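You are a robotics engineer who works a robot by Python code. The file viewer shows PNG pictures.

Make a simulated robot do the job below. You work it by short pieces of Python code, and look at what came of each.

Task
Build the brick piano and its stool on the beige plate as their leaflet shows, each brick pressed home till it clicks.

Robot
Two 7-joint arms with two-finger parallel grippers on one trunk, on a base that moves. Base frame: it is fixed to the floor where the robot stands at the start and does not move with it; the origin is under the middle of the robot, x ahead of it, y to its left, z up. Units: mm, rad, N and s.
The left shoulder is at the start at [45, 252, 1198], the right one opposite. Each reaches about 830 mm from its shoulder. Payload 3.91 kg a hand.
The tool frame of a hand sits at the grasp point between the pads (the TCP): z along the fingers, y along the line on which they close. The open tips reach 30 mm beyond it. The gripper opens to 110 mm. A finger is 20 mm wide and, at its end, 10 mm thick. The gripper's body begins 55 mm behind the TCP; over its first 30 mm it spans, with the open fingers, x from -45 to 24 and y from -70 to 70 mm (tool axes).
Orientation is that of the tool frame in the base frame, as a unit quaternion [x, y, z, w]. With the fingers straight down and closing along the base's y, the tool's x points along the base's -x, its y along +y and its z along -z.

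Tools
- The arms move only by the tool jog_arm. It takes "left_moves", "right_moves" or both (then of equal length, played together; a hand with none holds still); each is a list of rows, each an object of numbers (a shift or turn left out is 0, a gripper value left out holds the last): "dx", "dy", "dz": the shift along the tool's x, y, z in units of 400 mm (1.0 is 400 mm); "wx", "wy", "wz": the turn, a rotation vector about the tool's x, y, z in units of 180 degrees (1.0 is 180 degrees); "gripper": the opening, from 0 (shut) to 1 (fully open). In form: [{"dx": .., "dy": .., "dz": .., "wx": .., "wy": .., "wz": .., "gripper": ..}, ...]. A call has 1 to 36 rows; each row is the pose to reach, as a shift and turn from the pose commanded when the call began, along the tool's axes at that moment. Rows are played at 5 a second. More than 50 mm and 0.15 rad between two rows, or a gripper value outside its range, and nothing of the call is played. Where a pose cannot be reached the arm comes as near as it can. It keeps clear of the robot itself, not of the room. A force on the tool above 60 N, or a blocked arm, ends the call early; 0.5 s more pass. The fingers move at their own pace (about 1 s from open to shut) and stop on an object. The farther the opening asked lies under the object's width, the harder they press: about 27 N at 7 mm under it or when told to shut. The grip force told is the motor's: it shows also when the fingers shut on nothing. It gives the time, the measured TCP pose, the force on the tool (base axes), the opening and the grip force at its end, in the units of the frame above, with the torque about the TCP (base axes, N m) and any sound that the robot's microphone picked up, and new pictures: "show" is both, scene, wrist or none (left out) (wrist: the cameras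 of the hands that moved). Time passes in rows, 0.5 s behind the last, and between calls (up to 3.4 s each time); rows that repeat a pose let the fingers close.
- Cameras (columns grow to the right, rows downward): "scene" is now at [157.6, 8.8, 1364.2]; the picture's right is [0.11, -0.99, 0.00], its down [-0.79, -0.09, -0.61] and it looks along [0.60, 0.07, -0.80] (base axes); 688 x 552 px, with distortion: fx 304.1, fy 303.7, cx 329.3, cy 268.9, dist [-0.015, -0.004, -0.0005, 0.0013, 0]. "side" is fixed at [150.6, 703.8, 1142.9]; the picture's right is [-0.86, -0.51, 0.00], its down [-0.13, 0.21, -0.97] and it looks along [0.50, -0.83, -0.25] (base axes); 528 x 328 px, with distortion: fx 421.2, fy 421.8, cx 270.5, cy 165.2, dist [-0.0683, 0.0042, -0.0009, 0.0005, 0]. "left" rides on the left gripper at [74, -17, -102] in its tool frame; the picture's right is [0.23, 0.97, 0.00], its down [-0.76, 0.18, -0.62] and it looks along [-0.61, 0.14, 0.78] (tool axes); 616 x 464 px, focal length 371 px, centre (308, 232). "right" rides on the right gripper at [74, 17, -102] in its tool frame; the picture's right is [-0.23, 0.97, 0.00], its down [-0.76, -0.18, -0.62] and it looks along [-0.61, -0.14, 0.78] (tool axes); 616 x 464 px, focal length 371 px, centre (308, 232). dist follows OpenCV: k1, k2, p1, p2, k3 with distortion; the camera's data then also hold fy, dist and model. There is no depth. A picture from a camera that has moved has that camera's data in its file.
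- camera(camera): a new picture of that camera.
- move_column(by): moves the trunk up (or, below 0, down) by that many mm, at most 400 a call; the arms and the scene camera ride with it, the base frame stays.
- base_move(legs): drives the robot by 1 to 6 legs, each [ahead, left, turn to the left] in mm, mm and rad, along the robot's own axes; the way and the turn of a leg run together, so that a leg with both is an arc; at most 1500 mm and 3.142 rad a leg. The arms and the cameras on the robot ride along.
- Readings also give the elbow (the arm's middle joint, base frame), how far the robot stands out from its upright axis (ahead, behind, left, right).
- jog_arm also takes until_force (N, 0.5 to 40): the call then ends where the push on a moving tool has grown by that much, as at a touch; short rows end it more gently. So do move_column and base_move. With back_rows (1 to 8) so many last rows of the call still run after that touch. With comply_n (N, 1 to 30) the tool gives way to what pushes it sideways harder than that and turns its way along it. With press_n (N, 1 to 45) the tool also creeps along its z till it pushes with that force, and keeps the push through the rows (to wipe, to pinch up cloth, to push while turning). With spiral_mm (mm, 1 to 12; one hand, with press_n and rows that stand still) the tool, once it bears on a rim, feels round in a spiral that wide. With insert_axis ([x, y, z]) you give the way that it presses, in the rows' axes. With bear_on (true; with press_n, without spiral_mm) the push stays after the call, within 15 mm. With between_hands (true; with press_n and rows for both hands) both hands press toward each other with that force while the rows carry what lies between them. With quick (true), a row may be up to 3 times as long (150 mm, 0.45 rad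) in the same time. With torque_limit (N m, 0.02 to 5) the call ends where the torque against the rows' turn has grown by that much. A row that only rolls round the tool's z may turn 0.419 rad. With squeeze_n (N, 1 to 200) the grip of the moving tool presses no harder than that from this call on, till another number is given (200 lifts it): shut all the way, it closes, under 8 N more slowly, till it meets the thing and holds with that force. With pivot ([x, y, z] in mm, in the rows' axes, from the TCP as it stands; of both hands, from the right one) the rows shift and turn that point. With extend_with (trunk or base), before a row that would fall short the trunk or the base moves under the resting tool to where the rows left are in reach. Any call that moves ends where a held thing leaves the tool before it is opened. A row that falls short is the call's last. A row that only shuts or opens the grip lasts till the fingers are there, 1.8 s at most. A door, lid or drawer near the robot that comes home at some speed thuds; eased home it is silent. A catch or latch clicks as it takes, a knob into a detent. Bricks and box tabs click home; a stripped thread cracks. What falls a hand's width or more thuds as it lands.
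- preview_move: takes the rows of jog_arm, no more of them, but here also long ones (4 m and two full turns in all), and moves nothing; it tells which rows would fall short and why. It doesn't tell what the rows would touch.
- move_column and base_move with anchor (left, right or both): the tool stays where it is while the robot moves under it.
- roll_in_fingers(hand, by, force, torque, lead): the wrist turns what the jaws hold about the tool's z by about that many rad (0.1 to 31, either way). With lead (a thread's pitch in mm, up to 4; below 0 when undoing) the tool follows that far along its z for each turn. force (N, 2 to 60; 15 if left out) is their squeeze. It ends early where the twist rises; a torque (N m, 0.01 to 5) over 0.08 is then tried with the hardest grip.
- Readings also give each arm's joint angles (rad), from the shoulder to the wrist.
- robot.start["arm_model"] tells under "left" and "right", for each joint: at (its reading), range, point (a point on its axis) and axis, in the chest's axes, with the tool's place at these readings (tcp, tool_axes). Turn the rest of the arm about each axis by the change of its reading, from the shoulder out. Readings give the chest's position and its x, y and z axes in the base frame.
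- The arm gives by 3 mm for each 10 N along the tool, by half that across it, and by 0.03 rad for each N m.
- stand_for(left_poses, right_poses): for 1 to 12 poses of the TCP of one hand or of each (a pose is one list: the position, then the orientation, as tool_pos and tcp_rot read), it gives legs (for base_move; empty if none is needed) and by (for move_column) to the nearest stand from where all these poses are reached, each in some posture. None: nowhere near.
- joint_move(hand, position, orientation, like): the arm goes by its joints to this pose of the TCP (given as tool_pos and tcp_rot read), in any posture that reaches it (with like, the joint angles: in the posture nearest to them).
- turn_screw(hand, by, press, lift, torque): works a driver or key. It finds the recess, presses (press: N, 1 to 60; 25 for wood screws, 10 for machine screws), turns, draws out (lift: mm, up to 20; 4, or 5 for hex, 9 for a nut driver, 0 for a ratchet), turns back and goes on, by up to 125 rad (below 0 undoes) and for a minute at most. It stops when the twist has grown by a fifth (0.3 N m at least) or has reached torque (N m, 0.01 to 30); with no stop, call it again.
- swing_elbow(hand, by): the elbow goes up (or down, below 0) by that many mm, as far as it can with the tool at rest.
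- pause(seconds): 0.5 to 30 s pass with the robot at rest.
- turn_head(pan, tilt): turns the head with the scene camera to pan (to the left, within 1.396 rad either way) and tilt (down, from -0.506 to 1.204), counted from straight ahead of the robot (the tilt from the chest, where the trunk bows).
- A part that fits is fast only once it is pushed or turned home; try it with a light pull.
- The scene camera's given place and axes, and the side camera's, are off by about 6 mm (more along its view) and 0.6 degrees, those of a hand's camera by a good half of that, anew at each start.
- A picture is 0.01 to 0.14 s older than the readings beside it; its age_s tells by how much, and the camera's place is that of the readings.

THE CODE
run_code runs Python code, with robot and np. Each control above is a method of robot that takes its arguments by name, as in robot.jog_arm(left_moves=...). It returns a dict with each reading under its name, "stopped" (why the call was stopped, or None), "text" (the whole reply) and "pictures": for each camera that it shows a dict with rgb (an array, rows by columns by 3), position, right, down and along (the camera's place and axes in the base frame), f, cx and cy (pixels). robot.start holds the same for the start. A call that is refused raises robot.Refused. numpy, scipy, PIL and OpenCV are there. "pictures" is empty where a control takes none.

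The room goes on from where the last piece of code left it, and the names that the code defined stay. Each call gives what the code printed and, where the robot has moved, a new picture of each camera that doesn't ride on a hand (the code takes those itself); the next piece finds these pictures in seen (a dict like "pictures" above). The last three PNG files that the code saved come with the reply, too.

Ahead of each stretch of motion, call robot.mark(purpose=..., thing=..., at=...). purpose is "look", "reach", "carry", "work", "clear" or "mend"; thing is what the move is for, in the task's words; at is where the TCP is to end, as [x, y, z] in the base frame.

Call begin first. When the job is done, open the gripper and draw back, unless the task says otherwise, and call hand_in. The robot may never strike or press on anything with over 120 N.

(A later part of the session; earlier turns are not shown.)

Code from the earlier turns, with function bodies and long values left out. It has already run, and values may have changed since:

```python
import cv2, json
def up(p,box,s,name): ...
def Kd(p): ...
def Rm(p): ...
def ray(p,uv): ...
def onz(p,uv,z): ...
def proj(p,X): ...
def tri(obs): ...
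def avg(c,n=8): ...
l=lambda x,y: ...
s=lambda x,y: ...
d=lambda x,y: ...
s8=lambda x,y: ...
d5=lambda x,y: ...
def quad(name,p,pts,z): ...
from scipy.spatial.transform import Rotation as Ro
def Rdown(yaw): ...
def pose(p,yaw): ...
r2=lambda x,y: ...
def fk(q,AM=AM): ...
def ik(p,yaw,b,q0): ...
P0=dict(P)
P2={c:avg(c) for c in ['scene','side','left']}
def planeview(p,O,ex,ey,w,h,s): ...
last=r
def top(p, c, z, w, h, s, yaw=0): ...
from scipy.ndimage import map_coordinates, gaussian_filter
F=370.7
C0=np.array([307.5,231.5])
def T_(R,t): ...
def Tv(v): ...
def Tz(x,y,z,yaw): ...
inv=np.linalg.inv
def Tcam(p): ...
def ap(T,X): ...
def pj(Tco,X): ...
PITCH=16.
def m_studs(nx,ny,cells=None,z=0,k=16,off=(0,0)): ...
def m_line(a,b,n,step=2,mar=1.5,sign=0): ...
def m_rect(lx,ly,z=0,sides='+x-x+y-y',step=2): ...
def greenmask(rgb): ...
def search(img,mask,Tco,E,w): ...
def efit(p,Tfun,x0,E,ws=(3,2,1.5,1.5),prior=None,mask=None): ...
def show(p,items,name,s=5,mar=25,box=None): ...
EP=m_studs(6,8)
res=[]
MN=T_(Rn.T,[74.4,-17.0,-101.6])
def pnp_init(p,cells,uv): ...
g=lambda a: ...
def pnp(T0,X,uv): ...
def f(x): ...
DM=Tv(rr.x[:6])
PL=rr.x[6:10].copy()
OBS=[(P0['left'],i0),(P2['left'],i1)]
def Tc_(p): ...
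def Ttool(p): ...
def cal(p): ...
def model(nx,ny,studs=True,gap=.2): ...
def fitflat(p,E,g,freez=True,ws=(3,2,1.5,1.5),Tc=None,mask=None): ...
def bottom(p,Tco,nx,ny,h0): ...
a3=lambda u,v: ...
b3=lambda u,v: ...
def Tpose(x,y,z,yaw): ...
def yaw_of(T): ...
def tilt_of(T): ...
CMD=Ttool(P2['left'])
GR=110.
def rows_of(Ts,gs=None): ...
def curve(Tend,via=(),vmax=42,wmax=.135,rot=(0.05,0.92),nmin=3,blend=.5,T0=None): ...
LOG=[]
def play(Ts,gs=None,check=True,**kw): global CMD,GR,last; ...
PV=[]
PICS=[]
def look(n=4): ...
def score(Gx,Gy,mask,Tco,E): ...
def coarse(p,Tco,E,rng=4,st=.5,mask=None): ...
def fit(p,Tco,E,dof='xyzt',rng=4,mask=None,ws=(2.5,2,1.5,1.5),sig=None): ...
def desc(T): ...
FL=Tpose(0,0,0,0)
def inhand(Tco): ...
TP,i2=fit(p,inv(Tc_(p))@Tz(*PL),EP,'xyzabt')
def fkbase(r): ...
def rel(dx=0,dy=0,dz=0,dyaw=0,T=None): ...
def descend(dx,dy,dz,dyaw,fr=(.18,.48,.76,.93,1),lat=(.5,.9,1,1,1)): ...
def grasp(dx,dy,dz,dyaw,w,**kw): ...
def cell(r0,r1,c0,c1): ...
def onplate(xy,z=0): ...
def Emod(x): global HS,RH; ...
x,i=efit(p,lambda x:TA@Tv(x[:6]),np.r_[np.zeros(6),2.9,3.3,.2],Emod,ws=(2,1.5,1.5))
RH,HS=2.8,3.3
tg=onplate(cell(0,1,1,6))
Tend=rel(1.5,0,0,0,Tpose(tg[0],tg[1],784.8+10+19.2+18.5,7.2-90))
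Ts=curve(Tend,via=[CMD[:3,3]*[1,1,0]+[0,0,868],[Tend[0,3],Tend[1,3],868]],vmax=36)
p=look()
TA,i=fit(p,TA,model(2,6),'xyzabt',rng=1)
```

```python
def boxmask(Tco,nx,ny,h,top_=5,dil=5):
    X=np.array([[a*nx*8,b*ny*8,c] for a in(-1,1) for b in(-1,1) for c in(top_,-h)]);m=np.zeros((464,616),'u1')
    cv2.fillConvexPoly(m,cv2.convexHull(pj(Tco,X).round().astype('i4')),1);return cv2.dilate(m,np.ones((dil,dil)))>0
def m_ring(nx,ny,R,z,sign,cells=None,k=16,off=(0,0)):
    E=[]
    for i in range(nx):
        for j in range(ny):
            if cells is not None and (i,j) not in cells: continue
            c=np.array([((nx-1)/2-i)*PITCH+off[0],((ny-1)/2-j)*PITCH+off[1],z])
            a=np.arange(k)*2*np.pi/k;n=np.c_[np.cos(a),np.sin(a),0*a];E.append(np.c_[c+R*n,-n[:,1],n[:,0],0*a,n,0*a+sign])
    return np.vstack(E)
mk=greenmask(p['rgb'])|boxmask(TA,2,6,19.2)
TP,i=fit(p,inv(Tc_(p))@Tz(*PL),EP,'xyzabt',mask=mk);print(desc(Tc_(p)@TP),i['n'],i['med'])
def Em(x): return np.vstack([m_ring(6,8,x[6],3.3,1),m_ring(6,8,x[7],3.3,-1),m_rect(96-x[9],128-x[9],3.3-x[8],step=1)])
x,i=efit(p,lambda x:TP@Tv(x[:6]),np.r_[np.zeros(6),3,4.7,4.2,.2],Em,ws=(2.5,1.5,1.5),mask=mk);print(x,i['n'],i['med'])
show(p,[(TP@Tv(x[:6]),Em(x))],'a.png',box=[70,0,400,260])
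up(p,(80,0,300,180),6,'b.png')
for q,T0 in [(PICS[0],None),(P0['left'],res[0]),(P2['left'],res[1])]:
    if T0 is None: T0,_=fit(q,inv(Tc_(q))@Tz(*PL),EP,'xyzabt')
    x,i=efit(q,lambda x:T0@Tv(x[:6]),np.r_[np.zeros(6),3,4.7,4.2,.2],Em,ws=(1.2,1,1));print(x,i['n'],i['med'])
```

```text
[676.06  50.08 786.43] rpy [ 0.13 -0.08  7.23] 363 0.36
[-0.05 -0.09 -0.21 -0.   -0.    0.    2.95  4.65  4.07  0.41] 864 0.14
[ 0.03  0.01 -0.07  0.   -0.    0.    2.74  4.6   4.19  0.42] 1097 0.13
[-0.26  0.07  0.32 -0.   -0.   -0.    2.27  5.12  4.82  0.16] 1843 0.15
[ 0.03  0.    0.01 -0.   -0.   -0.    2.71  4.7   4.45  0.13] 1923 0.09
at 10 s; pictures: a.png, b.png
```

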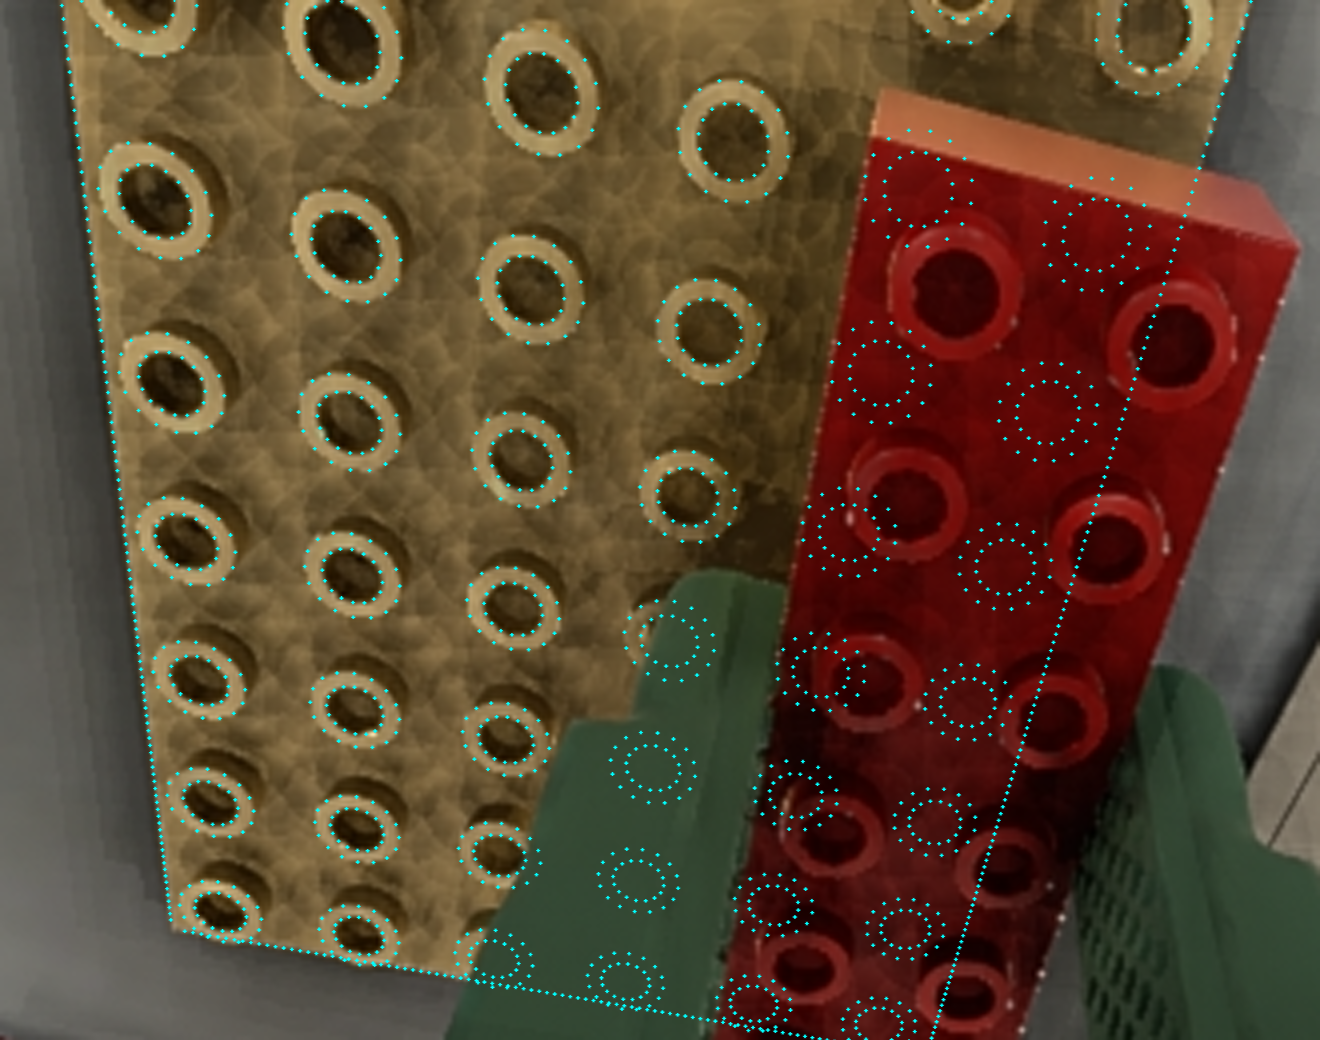

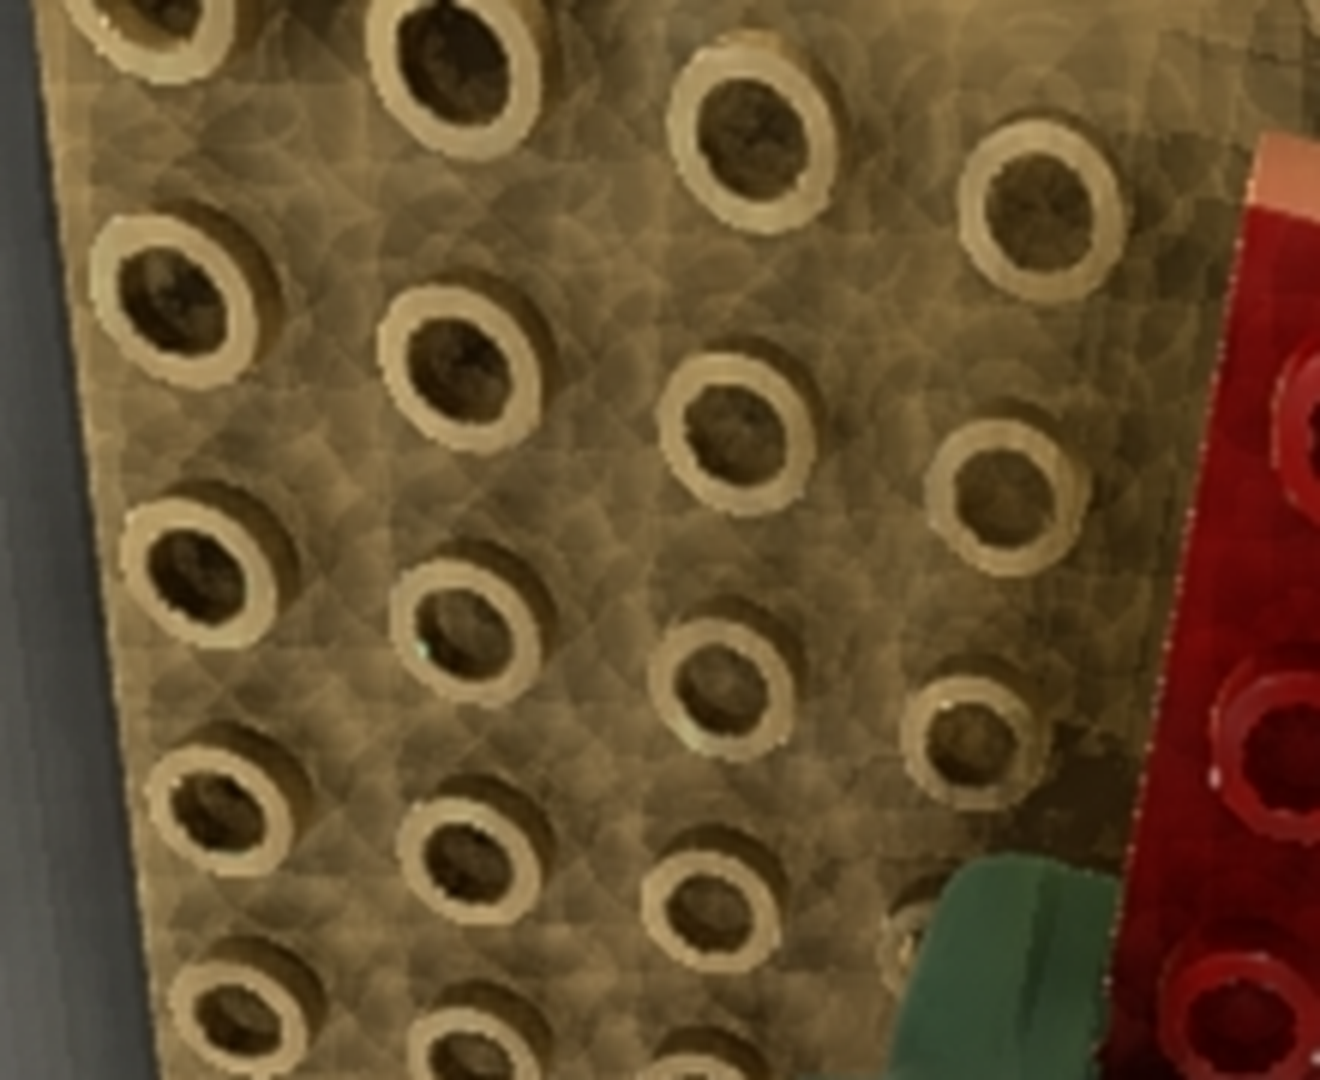

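```python
RH,HS,RO,GAP=2.97,4.3,4.65,.4
def m_studs(nx,ny,cells=None,z=0,off=(0,0),outer=True):
    E=[m_ring(nx,ny,RH,z+HS,1,cells,off=off)]
    if outer:E.append(m_ring(nx,ny,RO,z+HS,-1,cells,off=off))
    return np.vstack(E)
def model(nx,ny,studs=True,outer=True):
    E=[m_rect(nx*16-GAP,ny*16-GAP,step=1)]
    if studs:E.append(m_studs(nx,ny,outer=outer))
    return np.vstack(E)
EP=model(6,8)
TP,i=fit(p,TP@Tz(0,0,-1,0),EP,'xyzabt',rng=0,mask=mk);print('plate',desc(Tc_(p)@TP),i['n'],i['med'],'hand',desc(inhand(TP)))
for q in (PICS[1],p):
  for dof in('xyzt','xyzabt'):
    TA,i=fit(q,inv(FL@MN@DM)@Tz(-1.7,0,-19,90),model(2,6),dof,rng=0);print(dof,desc(inhand(TA)),i['n'],i['med'],'on plate',desc(inv(TP)@TA))
show(p,[(TA,model(2,6))],'a.png')
```

```text
plate [676.02  50.   785.23] rpy [ 0.02 -0.01  7.22] 864 0.15 hand [ -1.25 -35.12 -49.19] rpy [-0.04  0.31 89.85]
xyzt [ -1.54   0.08 -19.48] rpy [ 0.    0.   89.87] 559 0.29 on plate [35.03  0.35 29.91] rpy [ 0.04 -0.31  0.02]
xyzabt [ -1.66   0.03 -19.27] rpy [ 0.25  0.42 89.88] 559 0.29 on plate [34.98  0.48 30.12] rpy [0.29 0.11 0.03]
xyzt [ -1.46   0.08 -19.68] rpy [ 0.    0.   89.86] 537 0.27 on plate [35.04  0.27 29.7 ] rpy [ 0.04 -0.31  0.01]
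xyzabt [ -1.41   0.07 -19.76] rpy [-0.16  0.74 89.8 ] 537 0.24 on plate [35.02  0.22 29.62] rpy [-0.12  0.43 -0.05]
at 10 s; pictures: a.png
```

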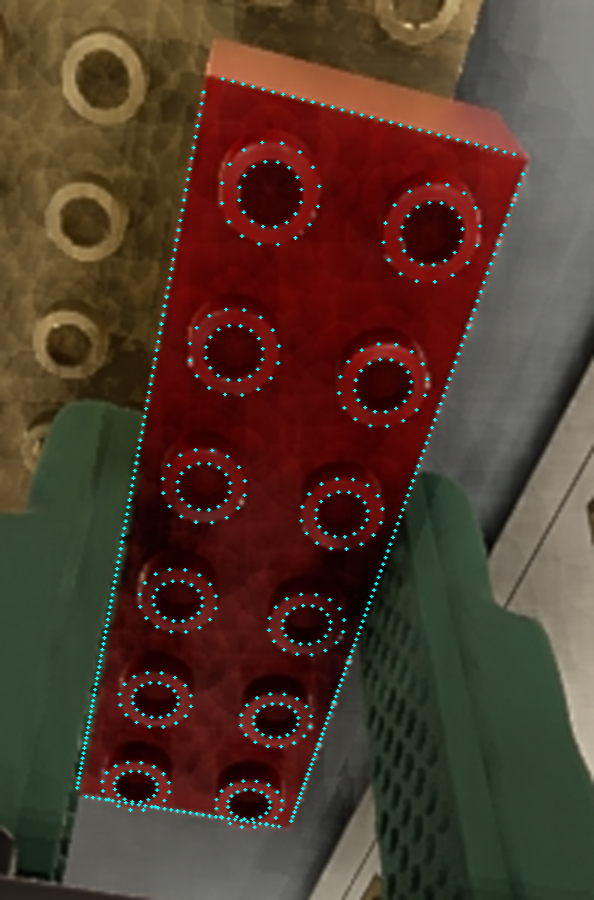

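```python
def corr(TP,TO,tgt,yaw_t=0,h=19.2):
    # shift of the hand (upright hand frame) that brings the object's underside over tgt; returns dx,dy,dyaw, height of underside over the plate's top
    O=inv(TP)@TO;b=ap(O,[0,0,-h]);yw=np.degrees(np.arctan2(O[1,0],O[0,0]));dy=(yaw_t-yw+90)%180-90
    Hp=inhand(TP);bh=ap(Hp,b);th=ap(Hp,[tgt[0],tgt[1],b[2]])
    bh2=Ro.from_euler('z',dy,degrees=True).apply(bh)
    print('underside',b,'err',b[:2]-tgt,'dyaw %.2f'%dy)
    return th[0]-bh2[0],th[1]-bh2[1],dy,b[2]
TA,i=fit(p,TA,model(2,6),'xyzabt',rng=0,sig=[9,9,9,.002,.002,1])
dx,dy,dw,hz=corr(TP,TA,cell(0,1,1,6));print(dx,dy,dw,hz)
r=play(descend(dx,dy,-(hz-6),dw,(.3,.75,1),(.6,1,1)))
p=look()
mk=greenmask(p['rgb'])|boxmask(TA,2,6,19.2)
TP,i=fit(p,inv(Tc_(p))@Tz(676,50,785.2,7.22),EP,'xyzabt',mask=mk);print('plate',desc(Tc_(p)@TP),i['n'],i['med'])
TA,i=fit(p,TA,model(2,6),'xyzabt',rng=0,sig=[9,9,9,.002,.002,1]);print(desc(inhand(TA)),i['med'])
dx,dy,dw,hz=corr(TP,TA,cell(0,1,1,6));print(dx,dy,dw,hz)
```

```text
underside [34.88  0.18 10.42] err [2.88 0.18] dyaw 0.05
0.1767494808017367 -2.877331140308033 0.05395117731525545 10.420890678295216
time_s: 11.1 | left_tool_pos: [709.3, 55.5, 829.8] | left_contact_force: [-0.5, 0.3, -0.1] | left_torque: [0.0, -0.03, -0.04] | left_width: 30.6 | left_grasp_force: 27.1 | left_joint angles: [1.667, 0.911, -1.766, 1.669, 1.361, -1.201, 0.068] | left_elbow: [662.0, 334.4, 1136.5] | left joints allow a turn about the tool's z of: [2.967, -2.967]
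pic 3 tool [708.3   52.89 829.22] yaw -82.63 tilt [0.34 0.11] | cmd [707.64  53.74 828.08] -82.75 [0. 0.]
plate [677.03  49.73 783.63] rpy [0.01 0.04 7.17] 841 0.16
[ -1.51   0.01 -19.58] rpy [ 0.    0.74 89.9 ] 0.24
underside [31.41  0.79  6.83] err [-0.59  0.79] dyaw -0.10
0.7881037531926649 0.5819638580907558 -0.10263945843297506 6.8327919474220025
at 11 s; pictures: scene, side
```

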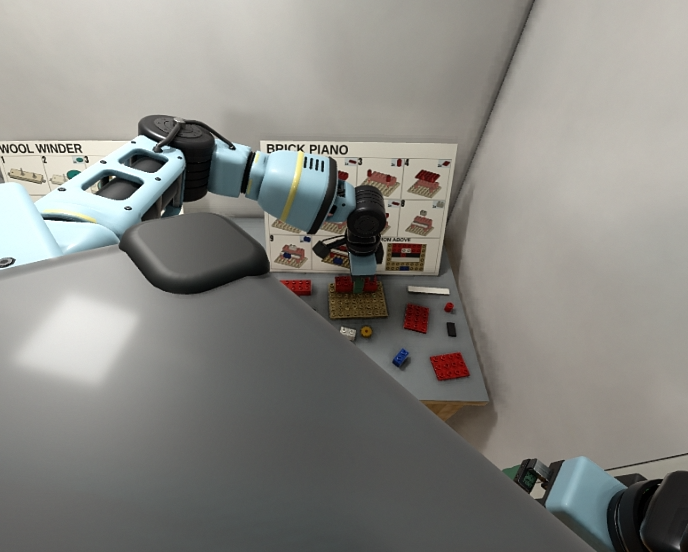

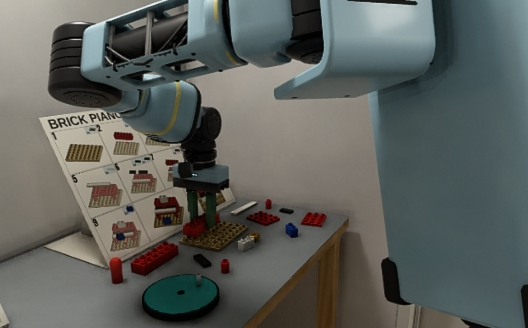

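```python
PLv=np.array([676.6,50,784.6,7.2])
def measure(p,TO,E,nx,ny,h,EPm=None,extra=None,sig=(9,9,9,.002,.002,1),rngP=3,rngO=0):
    mk=greenmask(p['rgb'])|boxmask(TO,nx,ny,h)
    TP0=inv(Tc_(p))@Tz(*PLv)
    if extra is not None: mk=mk|extra(TP0)
    TP,i=fit(p,TP0,EP if EPm is None else EPm,'xyzabt',mask=mk,rng=rngP,sig=[9,9,9,.002,.002,1]);print('plate',desc(Tc_(p)@TP),i['n'],i['med'])
    TO,i=fit(p,TO,E,'xyzabt',rng=rngO,sig=sig);print('in hand',desc(inhand(TO)),i['n'],i['med'],'| on plate',desc(inv(TP)@TO))
    return TP,TO
p=look();TP,TA=measure(p,TA,model(2,6),2,6,19.2)
dx,dy,dw,hz=corr(TP,TA,cell(0,1,1,6))
robot.mark(purpose="work",thing="red 2x6 brick",at=[708.5,54,823])
Ts=[rel(dx*b,dy*b,-a,dw*b) for a,b in [(.7,.7),(1.6,1),(2.8,1),(4,1),(5.2,1),(6.4,1),(7.6,1),(8.8,1),(10,1),(11.2,1),(12.4,1)]]
Cpre=Ts[-1]
r=play(Ts,until_force=12)
p=look();TP,TA=measure(p,TA,model(2,6),2,6,19.2);corr(TP,TA,cell(0,1,1,6))
show(p,[(TA,model(2,6)),(TP,EP)],'a.png',box=[60,0,476,300])
```

```text
pic 4 tool [708.3   52.89 829.22] yaw -82.63 tilt [0.34 0.11] | cmd [707.64  53.74 828.08] -82.75 [0. 0.]
plate [677.03  49.73 783.65] rpy [0.   0.02 7.17] 841 0.16
in hand [ -1.51   0.01 -19.57] rpy [ 0.03  0.74 89.9 ] 534 0.23 | on plate [31.54  0.77 26.02] rpy [0.09 0.37 0.11]
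underside [31.41  0.8   6.82] err [-0.59  0.8 ] dyaw -0.11
time_s: 13.3 | left_tool_pos: [709.9, 51.5, 826.3] | left_contact_force: [-0.8, -0.2, -0.5] | left_torque: [0.0, -0.02, 0.01] | left_width: 30.6 | left_grasp_force: 26.4 | left_joint angles: [1.658, 0.902, -1.761, 1.656, 1.36, -1.201, 0.065] | left_elbow: [660.4, 332.2, 1134.7] | left joints allow a turn about the tool's z of: [2.967, -2.967] | stopped in row 9 (left hand): the force on the tool changed by as much as was asked; the commanded pose now lies on the row's line, as far along as the tool got
pic 5 tool [709.06  52.24 827.33] yaw -82.65 tilt [0.45 0.14] | cmd [709.9  51.5 826.3] -82.85 [0. 0.]
plate [677.09  51.45 784.36] rpy [ 0.01 -0.09  7.15] 827 0.16
in hand [ -1.51   0.01 -19.56] rpy [ 0.04  0.74 89.9 ] 541 0.24 | on plate [32.02 -1.65 23.36] rpy [0.12 0.37 0.09]
underside [31.9  -1.61  4.16] err [-0.1  -1.61] dyaw -0.09
at 13 s; pictures: scene, side, a.png
```

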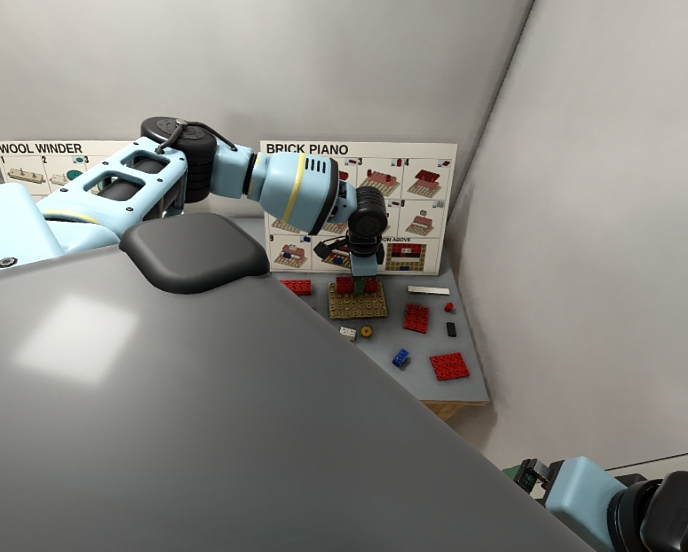

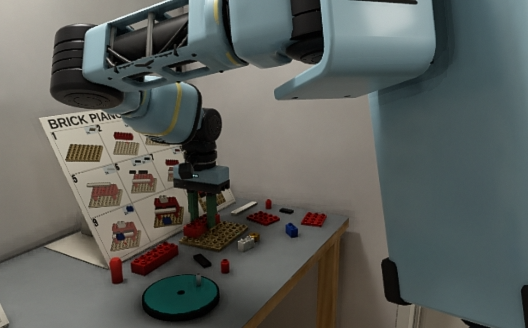

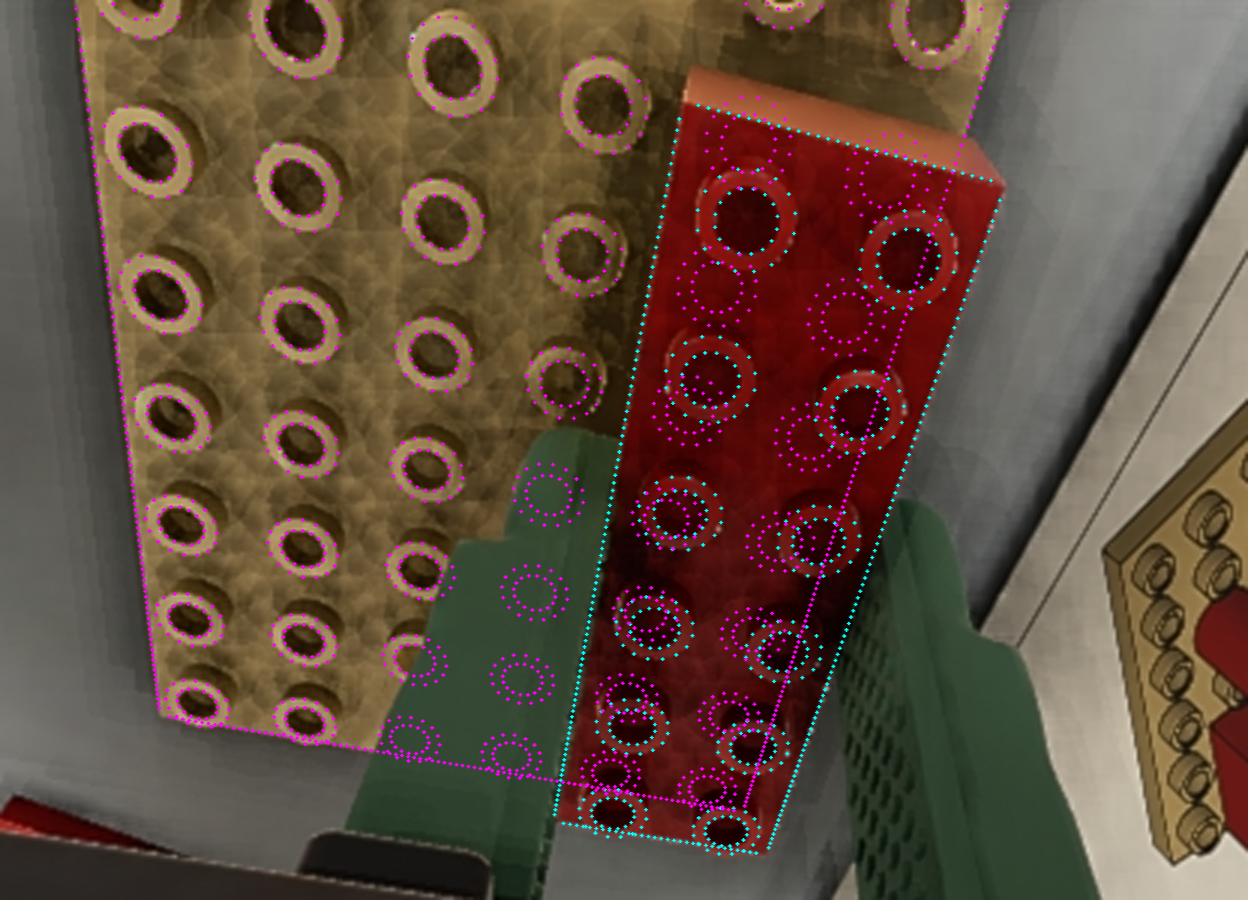

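```python
CMD=Cpre.copy();CMD[2,3]=825.5
def play(Ts,gs=None,check=True,**kw):
    global CMD,last,GR
    rows=rows_of(Ts,gs)
    if check:
        pv=robot.preview_move(left_moves=rows)['text']
        if 'every row is in reach' not in pv: raise RuntimeError(pv)
    r=robot.jog_arm(left_moves=rows,**kw);last=r
    CMD=Ts[-1].copy()
    if r['stopped'] or 'press_n' in kw: CMD[2,3]=r['left_tool_pos'][2]-1
    if gs is not None and any(g_ is not None for g_ in gs): GR=[g_ for g_ in gs if g_ is not None][-1]
    LOG.append(r['text']);skip=('right_','trunk','robot x','stands','chest','head','left_tcp_rot','left_elbow','left joints allow')
    print(' | '.join(x for x in r['text'].split('\n') if not x.startswith(skip)))
    return r
dx,dy,dw,hz=corr(TP,TA,cell(0,1,1,6))
r=play([rel(dx*.8,dy*.8,0.3,dw)])
p=look();TP,TA=measure(p,TA,model(2,6),2,6,19.2);corr(TP,TA,cell(0,1,1,6))
r=play([CMD]*2,press_n=35,spiral_mm=3)
p=look();TP,TA=measure(p,TA,model(2,6),2,6,19.2,rngO=2);corr(TP,TA,cell(0,1,1,6))
show(p,[(TA,model(2,6)),(TP,EP)],'a.png',box=[60,0,476,300])
```

```text
underside [31.9  -1.61  4.16] err [-0.1  -1.61] dyaw -0.09
time_s: 13.8 | left_tool_pos: [709.9, 54.1, 826.9] | left_contact_force: [-0.4, 0.7, 0.4] | left_torque: [0.0, -0.01, -0.05] | left_width: 30.6 | left_grasp_force: 26.2 | left_joint angles: [1.656, 0.908, -1.759, 1.656, 1.368, -1.199, 0.047]
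pic 6 tool [708.95  53.27 827.05] yaw -83.07 tilt [-0.06  0.1 ] | cmd [708.24  54.3  825.8 ] -82.94 [0. 0.]
plate [676.77  50.23 784.07] rpy [ 0.02 -0.1   7.2 ] 851 0.16
in hand [ -1.52   0.01 -19.55] rpy [ 0.06  0.74 89.9 ] 540 0.24 | on plate [32.35  0.55 23.38] rpy [ 0.14  0.89 -0.37]
underside [32.05  0.6   4.18] err [0.05 0.6 ] dyaw 0.37
time_s: 30.9 | left_tool_pos: [712.8, 53.8, 825.4] | left_contact_force: [0.4, 0.4, 8.0] | left_mean force: [-0.16, 0.21, 7.84] | left_torque: [0.06, 0.08, -0.17] | left_width: 30.6 | left_grasp_force: 26.4 | left_joint angles: [1.606, 0.911, -1.693, 1.646, 1.339, -1.22, 0.052] | the left tool went since the first touch: [3.3, -0.2, -0.4]
pic 7 tool [712.06  53.1  826.92] yaw -82.14 tilt [ 0.31 -0.3 ] | cmd [708.24  54.3  824.4 ] -82.94 [0. 0.]
plate [680.46  50.14 785.23] rpy [-0.03  0.02  7.8 ] 847 0.17
in hand [ -1.49   0.01 -19.57] rpy [ 0.07  0.75 89.9 ] 541 0.25 | on plate [31.8   0.   22.13] rpy [-0.24  0.47 -0.04]
underside [31.65 -0.08  2.93] err [-0.35 -0.08] dyaw 0.04
at 31 s; pictures: scene, side, a.png
```

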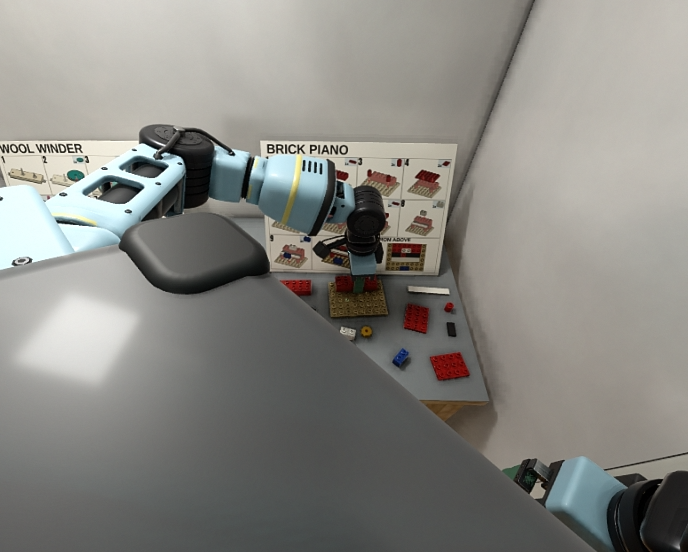

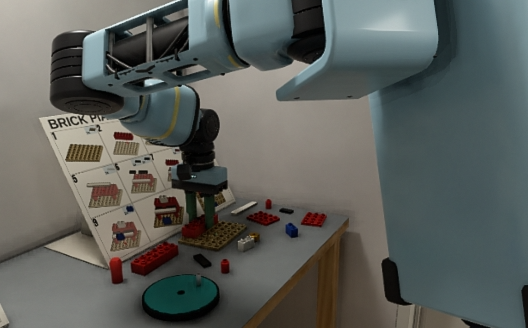

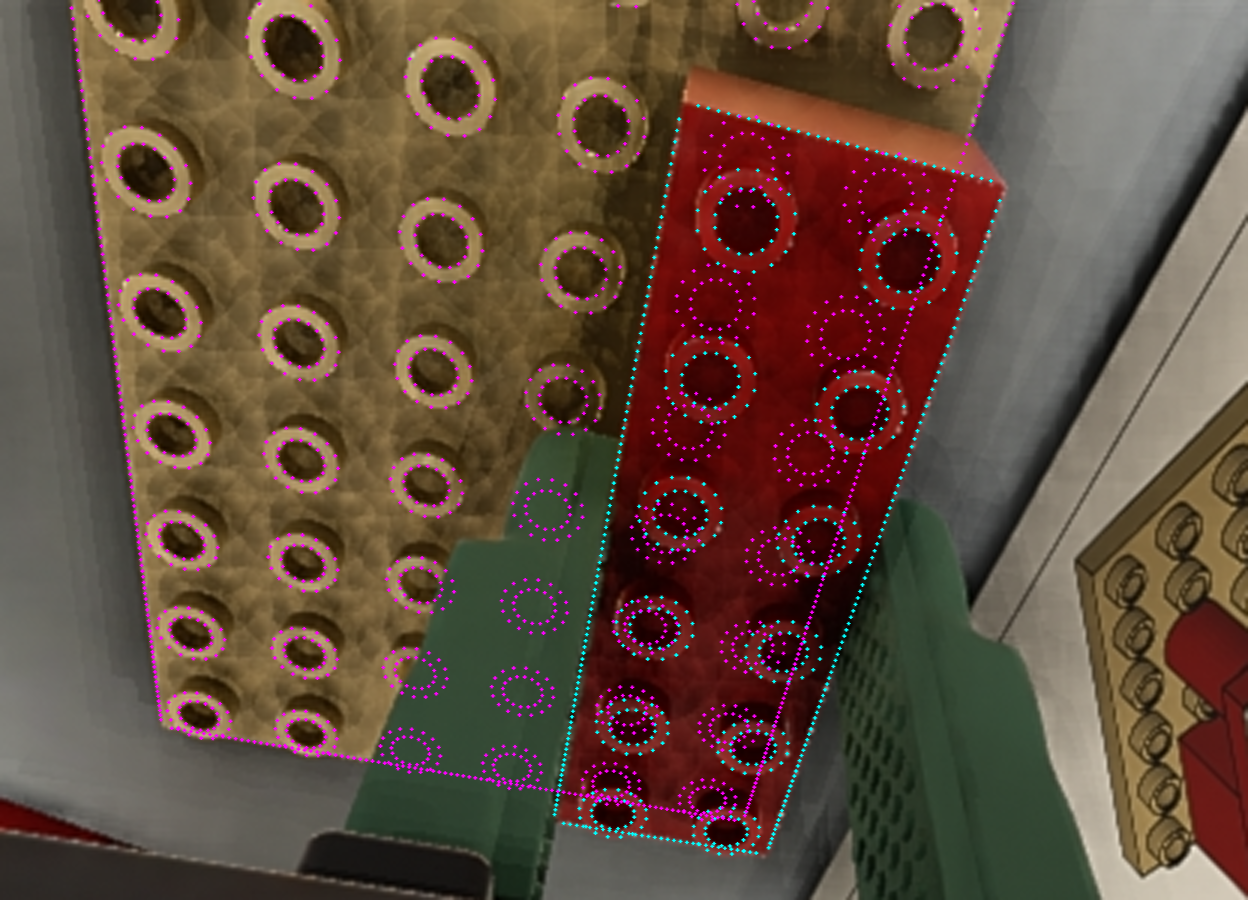

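```python
CMD[:2,3]+=[3.3,-.2];PLv=np.array([680.3,50.2,784.6,7.8])
r=play([CMD]*5,press_n=30)
p=look();TP,TA=measure(p,TA,model(2,6),2,6,19.2,rngO=2);corr(TP,TA,cell(0,1,1,6))
show(p,[(TA,model(2,6)),(TP,EP)],'a.png',box=[60,0,476,300])
```

```text
time_s: 32.2 | left_tool_pos: [713.6, 53.3, 822.7] | left_contact_force: [-0.5, 5.3, 27.9] | left_mean force: [-0.59, 4.05, 23.34] | left_torque: [0.2, 0.04, 0.19] | left_width: 30.6 | left_grasp_force: 27.1 | left_joint angles: [1.597, 0.904, -1.689, 1.632, 1.335, -1.215, 0.037] | heard: click
pic 8 tool [712.27  51.31 823.79] yaw -82.54 tilt [ 0.32 -0.36] | cmd [711.54  54.1  821.7 ] -82.94 [0. 0.]
plate [680.62  48.55 785.31] rpy [-0.05  0.07  7.55] 845 0.16
in hand [ -1.46   0.04 -19.44] rpy [ 0.23  0.78 90.01] 547 0.25 | on plate [31.85 -0.11 19.07] rpy [-0.12  0.44 -0.08]
underside [31.7  -0.15 -0.13] err [-0.3  -0.15] dyaw 0.08
at 32 s; pictures: scene, side, a.png
```

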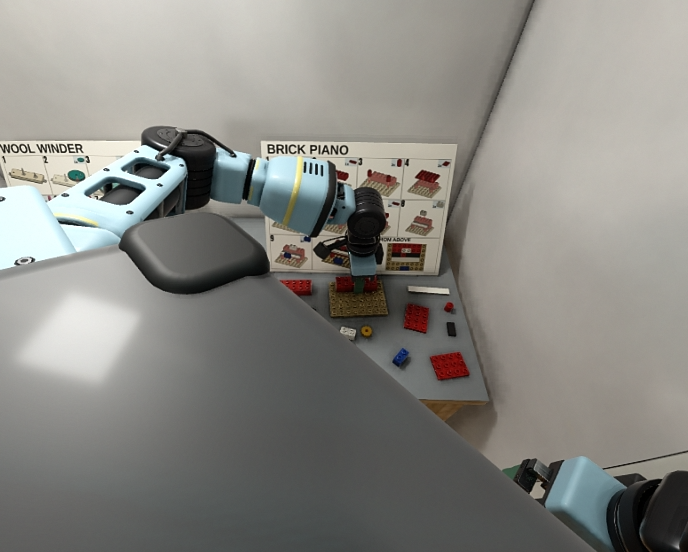

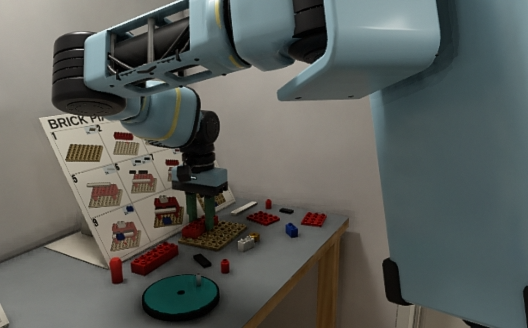

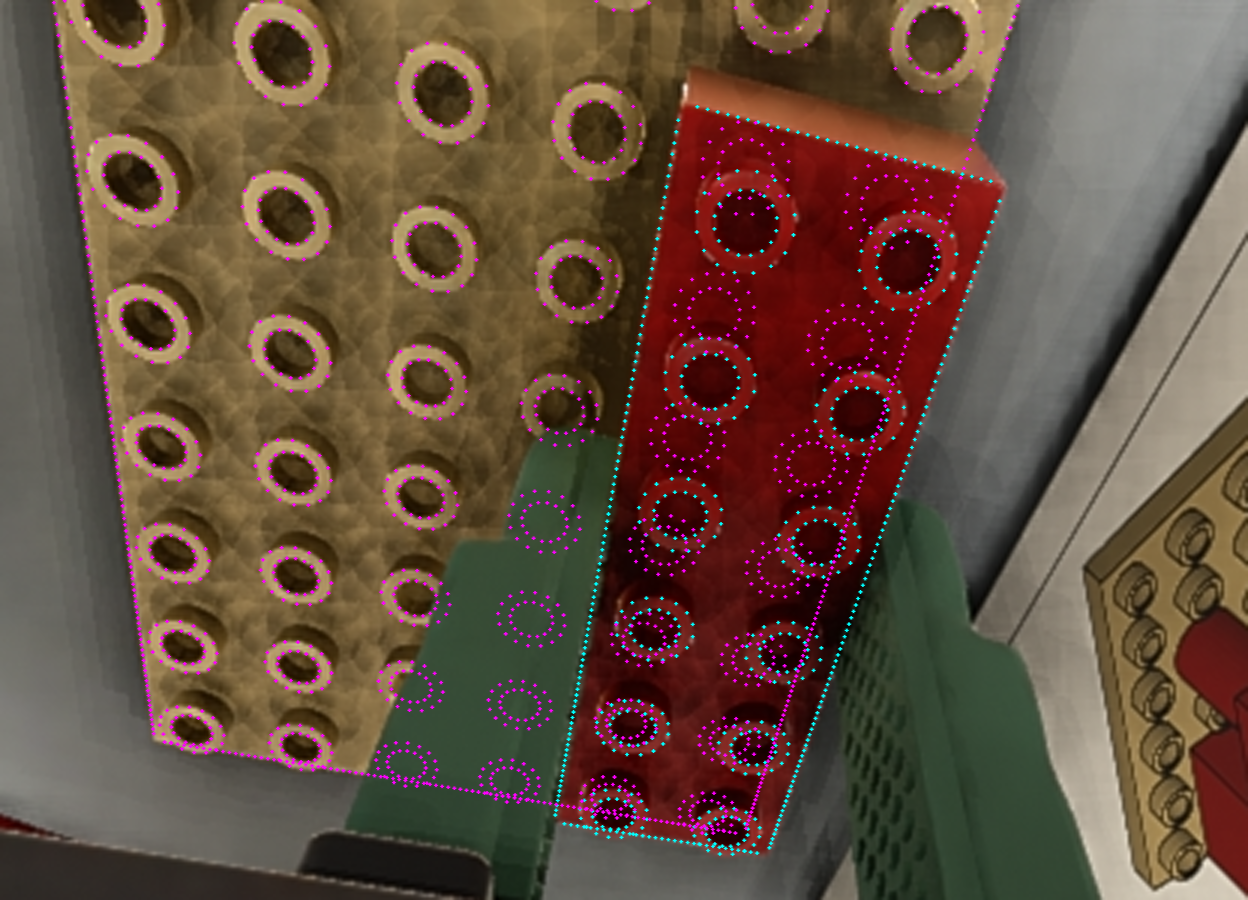

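```python
PLv=np.array([680.5,49.3,784.6,7.55])
def m_round(h=19.2,R=7.8):
    return np.vstack([m_ring(1,1,RH,HS,1,k=32),m_ring(1,1,RO,HS,-1,k=32),m_ring(1,1,R,0,0,k=48)])
ER=m_round()
for q,g_ in [(PICS[0],(565,166)),(P0['left'],(565,167)),(P2['left'],(669,-152))]:
    T,i=fit(q,inv(Tc_(q))@Tz(*g_,797.4,0),ER,'xy');print(desc(Tc_(q)@T),i['n'],i['med'])
# finger profile
def onplane(uv,ax,val):
    M=MN@DM;v=np.r_[(np.array(uv)-C0)/F,1]@M[:3,:3].T;o=M[:3,3];return o+v*(val-o[ax])/v[ax]
for uv in [(484,283),(440,276),(425,283),(406,320),(397,347),(358,350),(340,385),(262,535)]: print(onplane(np.array(uv)/2-.25,0,9.45)+[0,25,0])
def leave(Tend,gopen,gend,zs,vmax=40,**kw):
    a=CMD[:3,3].copy();a[2]=zs;b=Tend[:3,3].copy();b[2]=zs
    Ts=curve(Tend,via=[a,b],vmax=vmax,rot=(.12,.92),**kw);n=len(Ts)
    z0=CMD[2,3];k0=next(k for k,T in enumerate(Ts) if T[2,3]>z0+18)
    gs=[gopen if k<=k0 else gopen+(gend-gopen)*min(1,(k-k0)/max(1,n-3-k0)) for k in range(n)]
    if abs(gend-gopen)<4: gs=[gopen]*n
    elif abs(gend-gopen)/max(1,n-3-k0)<4: gs=[gopen if k<=k0 else gend for k in range(n)]
    return play([CMD]+Ts,[gopen]+gs)
robot.mark(purpose="reach",thing="red round brick",at=[565,167,817])
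r=leave(Tpose(565,167,847,-82.5),40,40,866)
p=look()
TO,i=fit(p,inv(Tc_(p))@Tz(565,167,797.4,0),ER,'xy');print(desc(Tc_(p)@TO),i['n'],i['med'],'hand',desc(inhand(TO)))
show(p,[(TO,ER),(inv(Tc_(p))@Tz(*PLv),EP)],'a.png',box=[0,0,616,380])
```

```text
[562.86 164.91 797.4 ] rpy [-0.  0. -0.] 91 0.3
[565.15 167.54 797.4 ] rpy [ 0.  0. -0.] 97 0.31
[ 667.8  -153.84  797.4 ] rpy [-0.  0.  0.] 97 0.29
[ 9.45  0.11 29.91]
[ 9.45 -7.57 29.01]
[ 9.45 -9.45 25.24]
[ 9.45 -9.7  11.6 ]
[ 9.45 -9.21  3.27]
[  9.45 -14.16   0.42]
[  9.45 -14.05  -8.97]
[  9.45 -13.79 -38.07]
time_s: 35.4 | left_tool_pos: [567.5, 167.9, 834.0] | left_contact_force: [-0.4, -0.3, -1.1] | left_torque: [0.04, -0.01, -0.01] | left_width: 40.6 | left_grasp_force: 0.0 | left_joint angles: [1.491, 1.257, -1.765, 2.32, 1.042, -1.241, 0.419]
pic 9 tool [565.05 165.4  836.19] yaw -82.60 tilt [-0.05 -0.01] | cmd [565. 167. 847.] -82.50 [0. 0.]
[563.02 163.76 797.4 ] rpy [-0.  0.  0.] 93 0.36 hand [  1.36  -2.19 -38.79] rpy [ 0.01 -0.05 82.6 ]
at 35 s; pictures: scene, side, a.png
```

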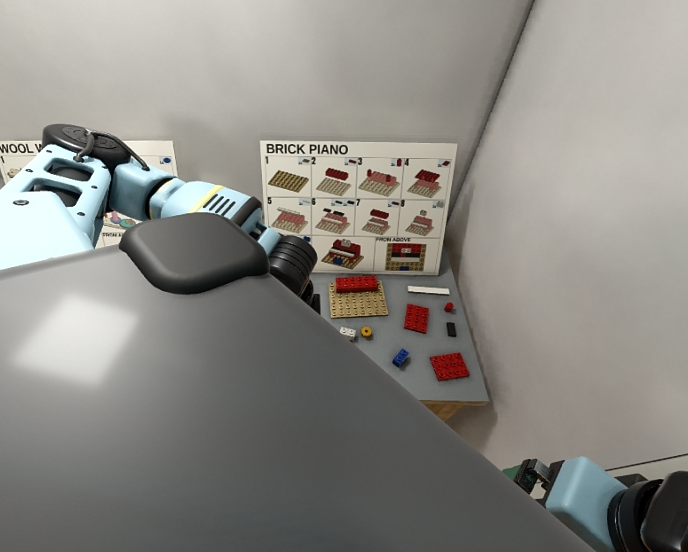

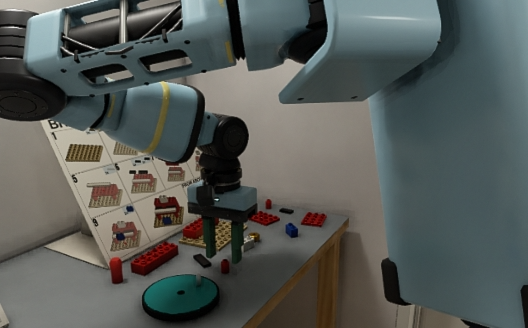

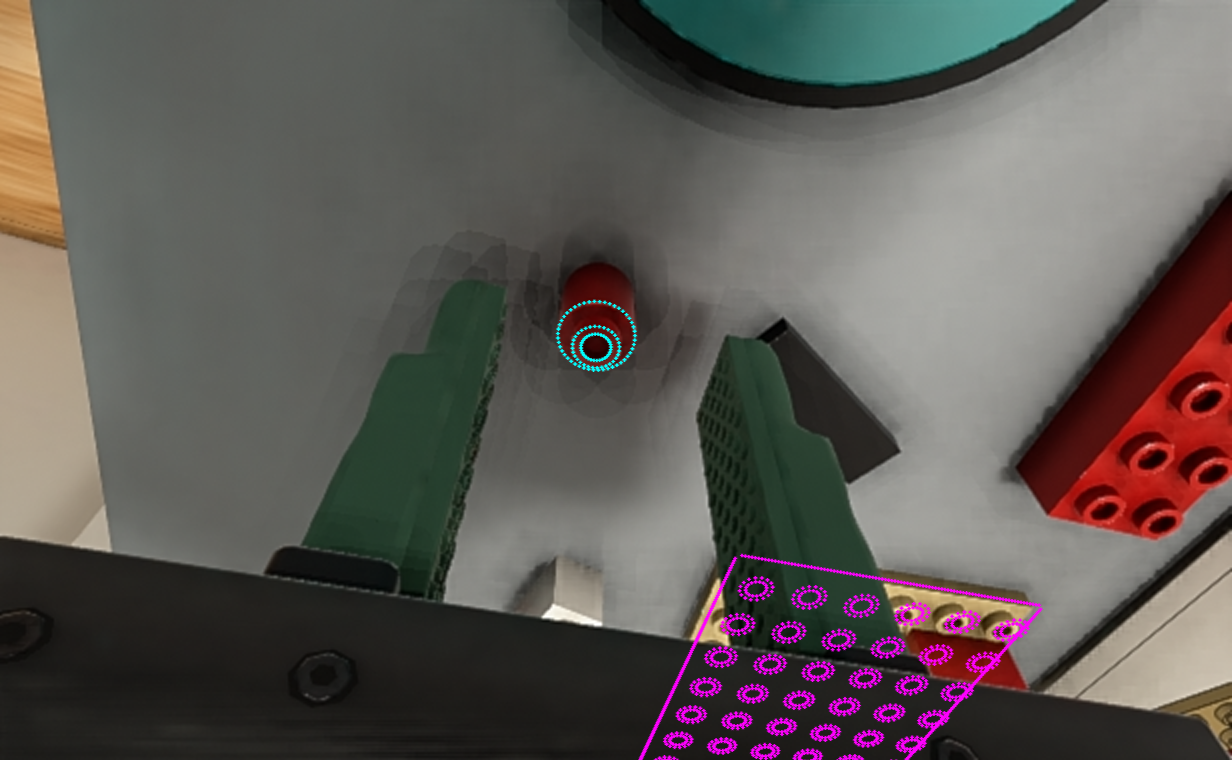

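```python
CMD[2,3]=834.3
BIAS=np.array([1.25,1.0,-1.0])
def look(n=4):
    p=avg('left',n);p['read']=np.array(last['left_tool_pos']);p['w']=last['left_width'];p['cmd']=CMD.copy();p['pos0']=p['position'].copy()
    p['position']=p['position']+.5*(p['read']-BIAS-Ttool(p)[:3,3]);PICS.append(p)
    T=Ttool(p);print('pic',len(PICS)-1,'tool',T[:3,3],'yaw %.2f'%yaw_of(T),'tilt',tilt_of(T),'| cmd',CMD[:3,3],'%.2f'%yaw_of(CMD),tilt_of(CMD));return p
def onplate(xy,z=0): return ap(Tz(*PLv),[xy[0],xy[1],z])
def H2C(x,y,z,yaw): return inv(FL@MN@DM)@Tz(x,y,z,yaw)
p=look();TO,i=fit(p,TO,ER,'xy',rng=0);TO,i=fit(p,inv(Tc_(p))@Tz(*(Tc_(p)@TO)[:2,3],797.4,0),ER,'xy');h=inhand(TO)[:3,3];print(h)
r=grasp(h[0],h[1],h[2]+19,0,15.6)
p=look()
TO,i=fit(p,inv(Tc_(p))@Tz(*Ttool(p)[:2,3],797.4,0),ER,'xy');print(desc(inhand(TO)),i['n'],i['med'])
show(p,[(TO,ER)],'a.png',s=8,mar=40)
```

```text
pic 10 tool [565.65 166.15 835.59] yaw -82.60 tilt [-0.05 -0.01] | cmd [565.  167.  834.3] -82.50 [0. 0.]
[  1.01  -2.26 -38.2 ]
time_s: 37.3 | left_tool_pos: [563.1, 165.3, 815.8] | left_contact_force: [-0.7, -0.5, 0.2] | left_mean force: [-0.08, 0.31, 0.05] | left_torque: [0.02, -0.02, -0.02] | left_width: 14.4 | left_grasp_force: 19.7 | left_joint angles: [1.45, 1.223, -1.777, 2.283, 1.0, -1.211, 0.435]
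pic 11 tool [562.54 164.45 816.73] yaw -82.63 tilt [0.07 0.05] | cmd [562.89 165.7  815.1 ] -82.50 [0. 0.]
[ -0.46   0.05 -19.33] rpy [-0.05  0.07 82.63] 79 0.5
at 37 s; pictures: scene, side, a.png
```

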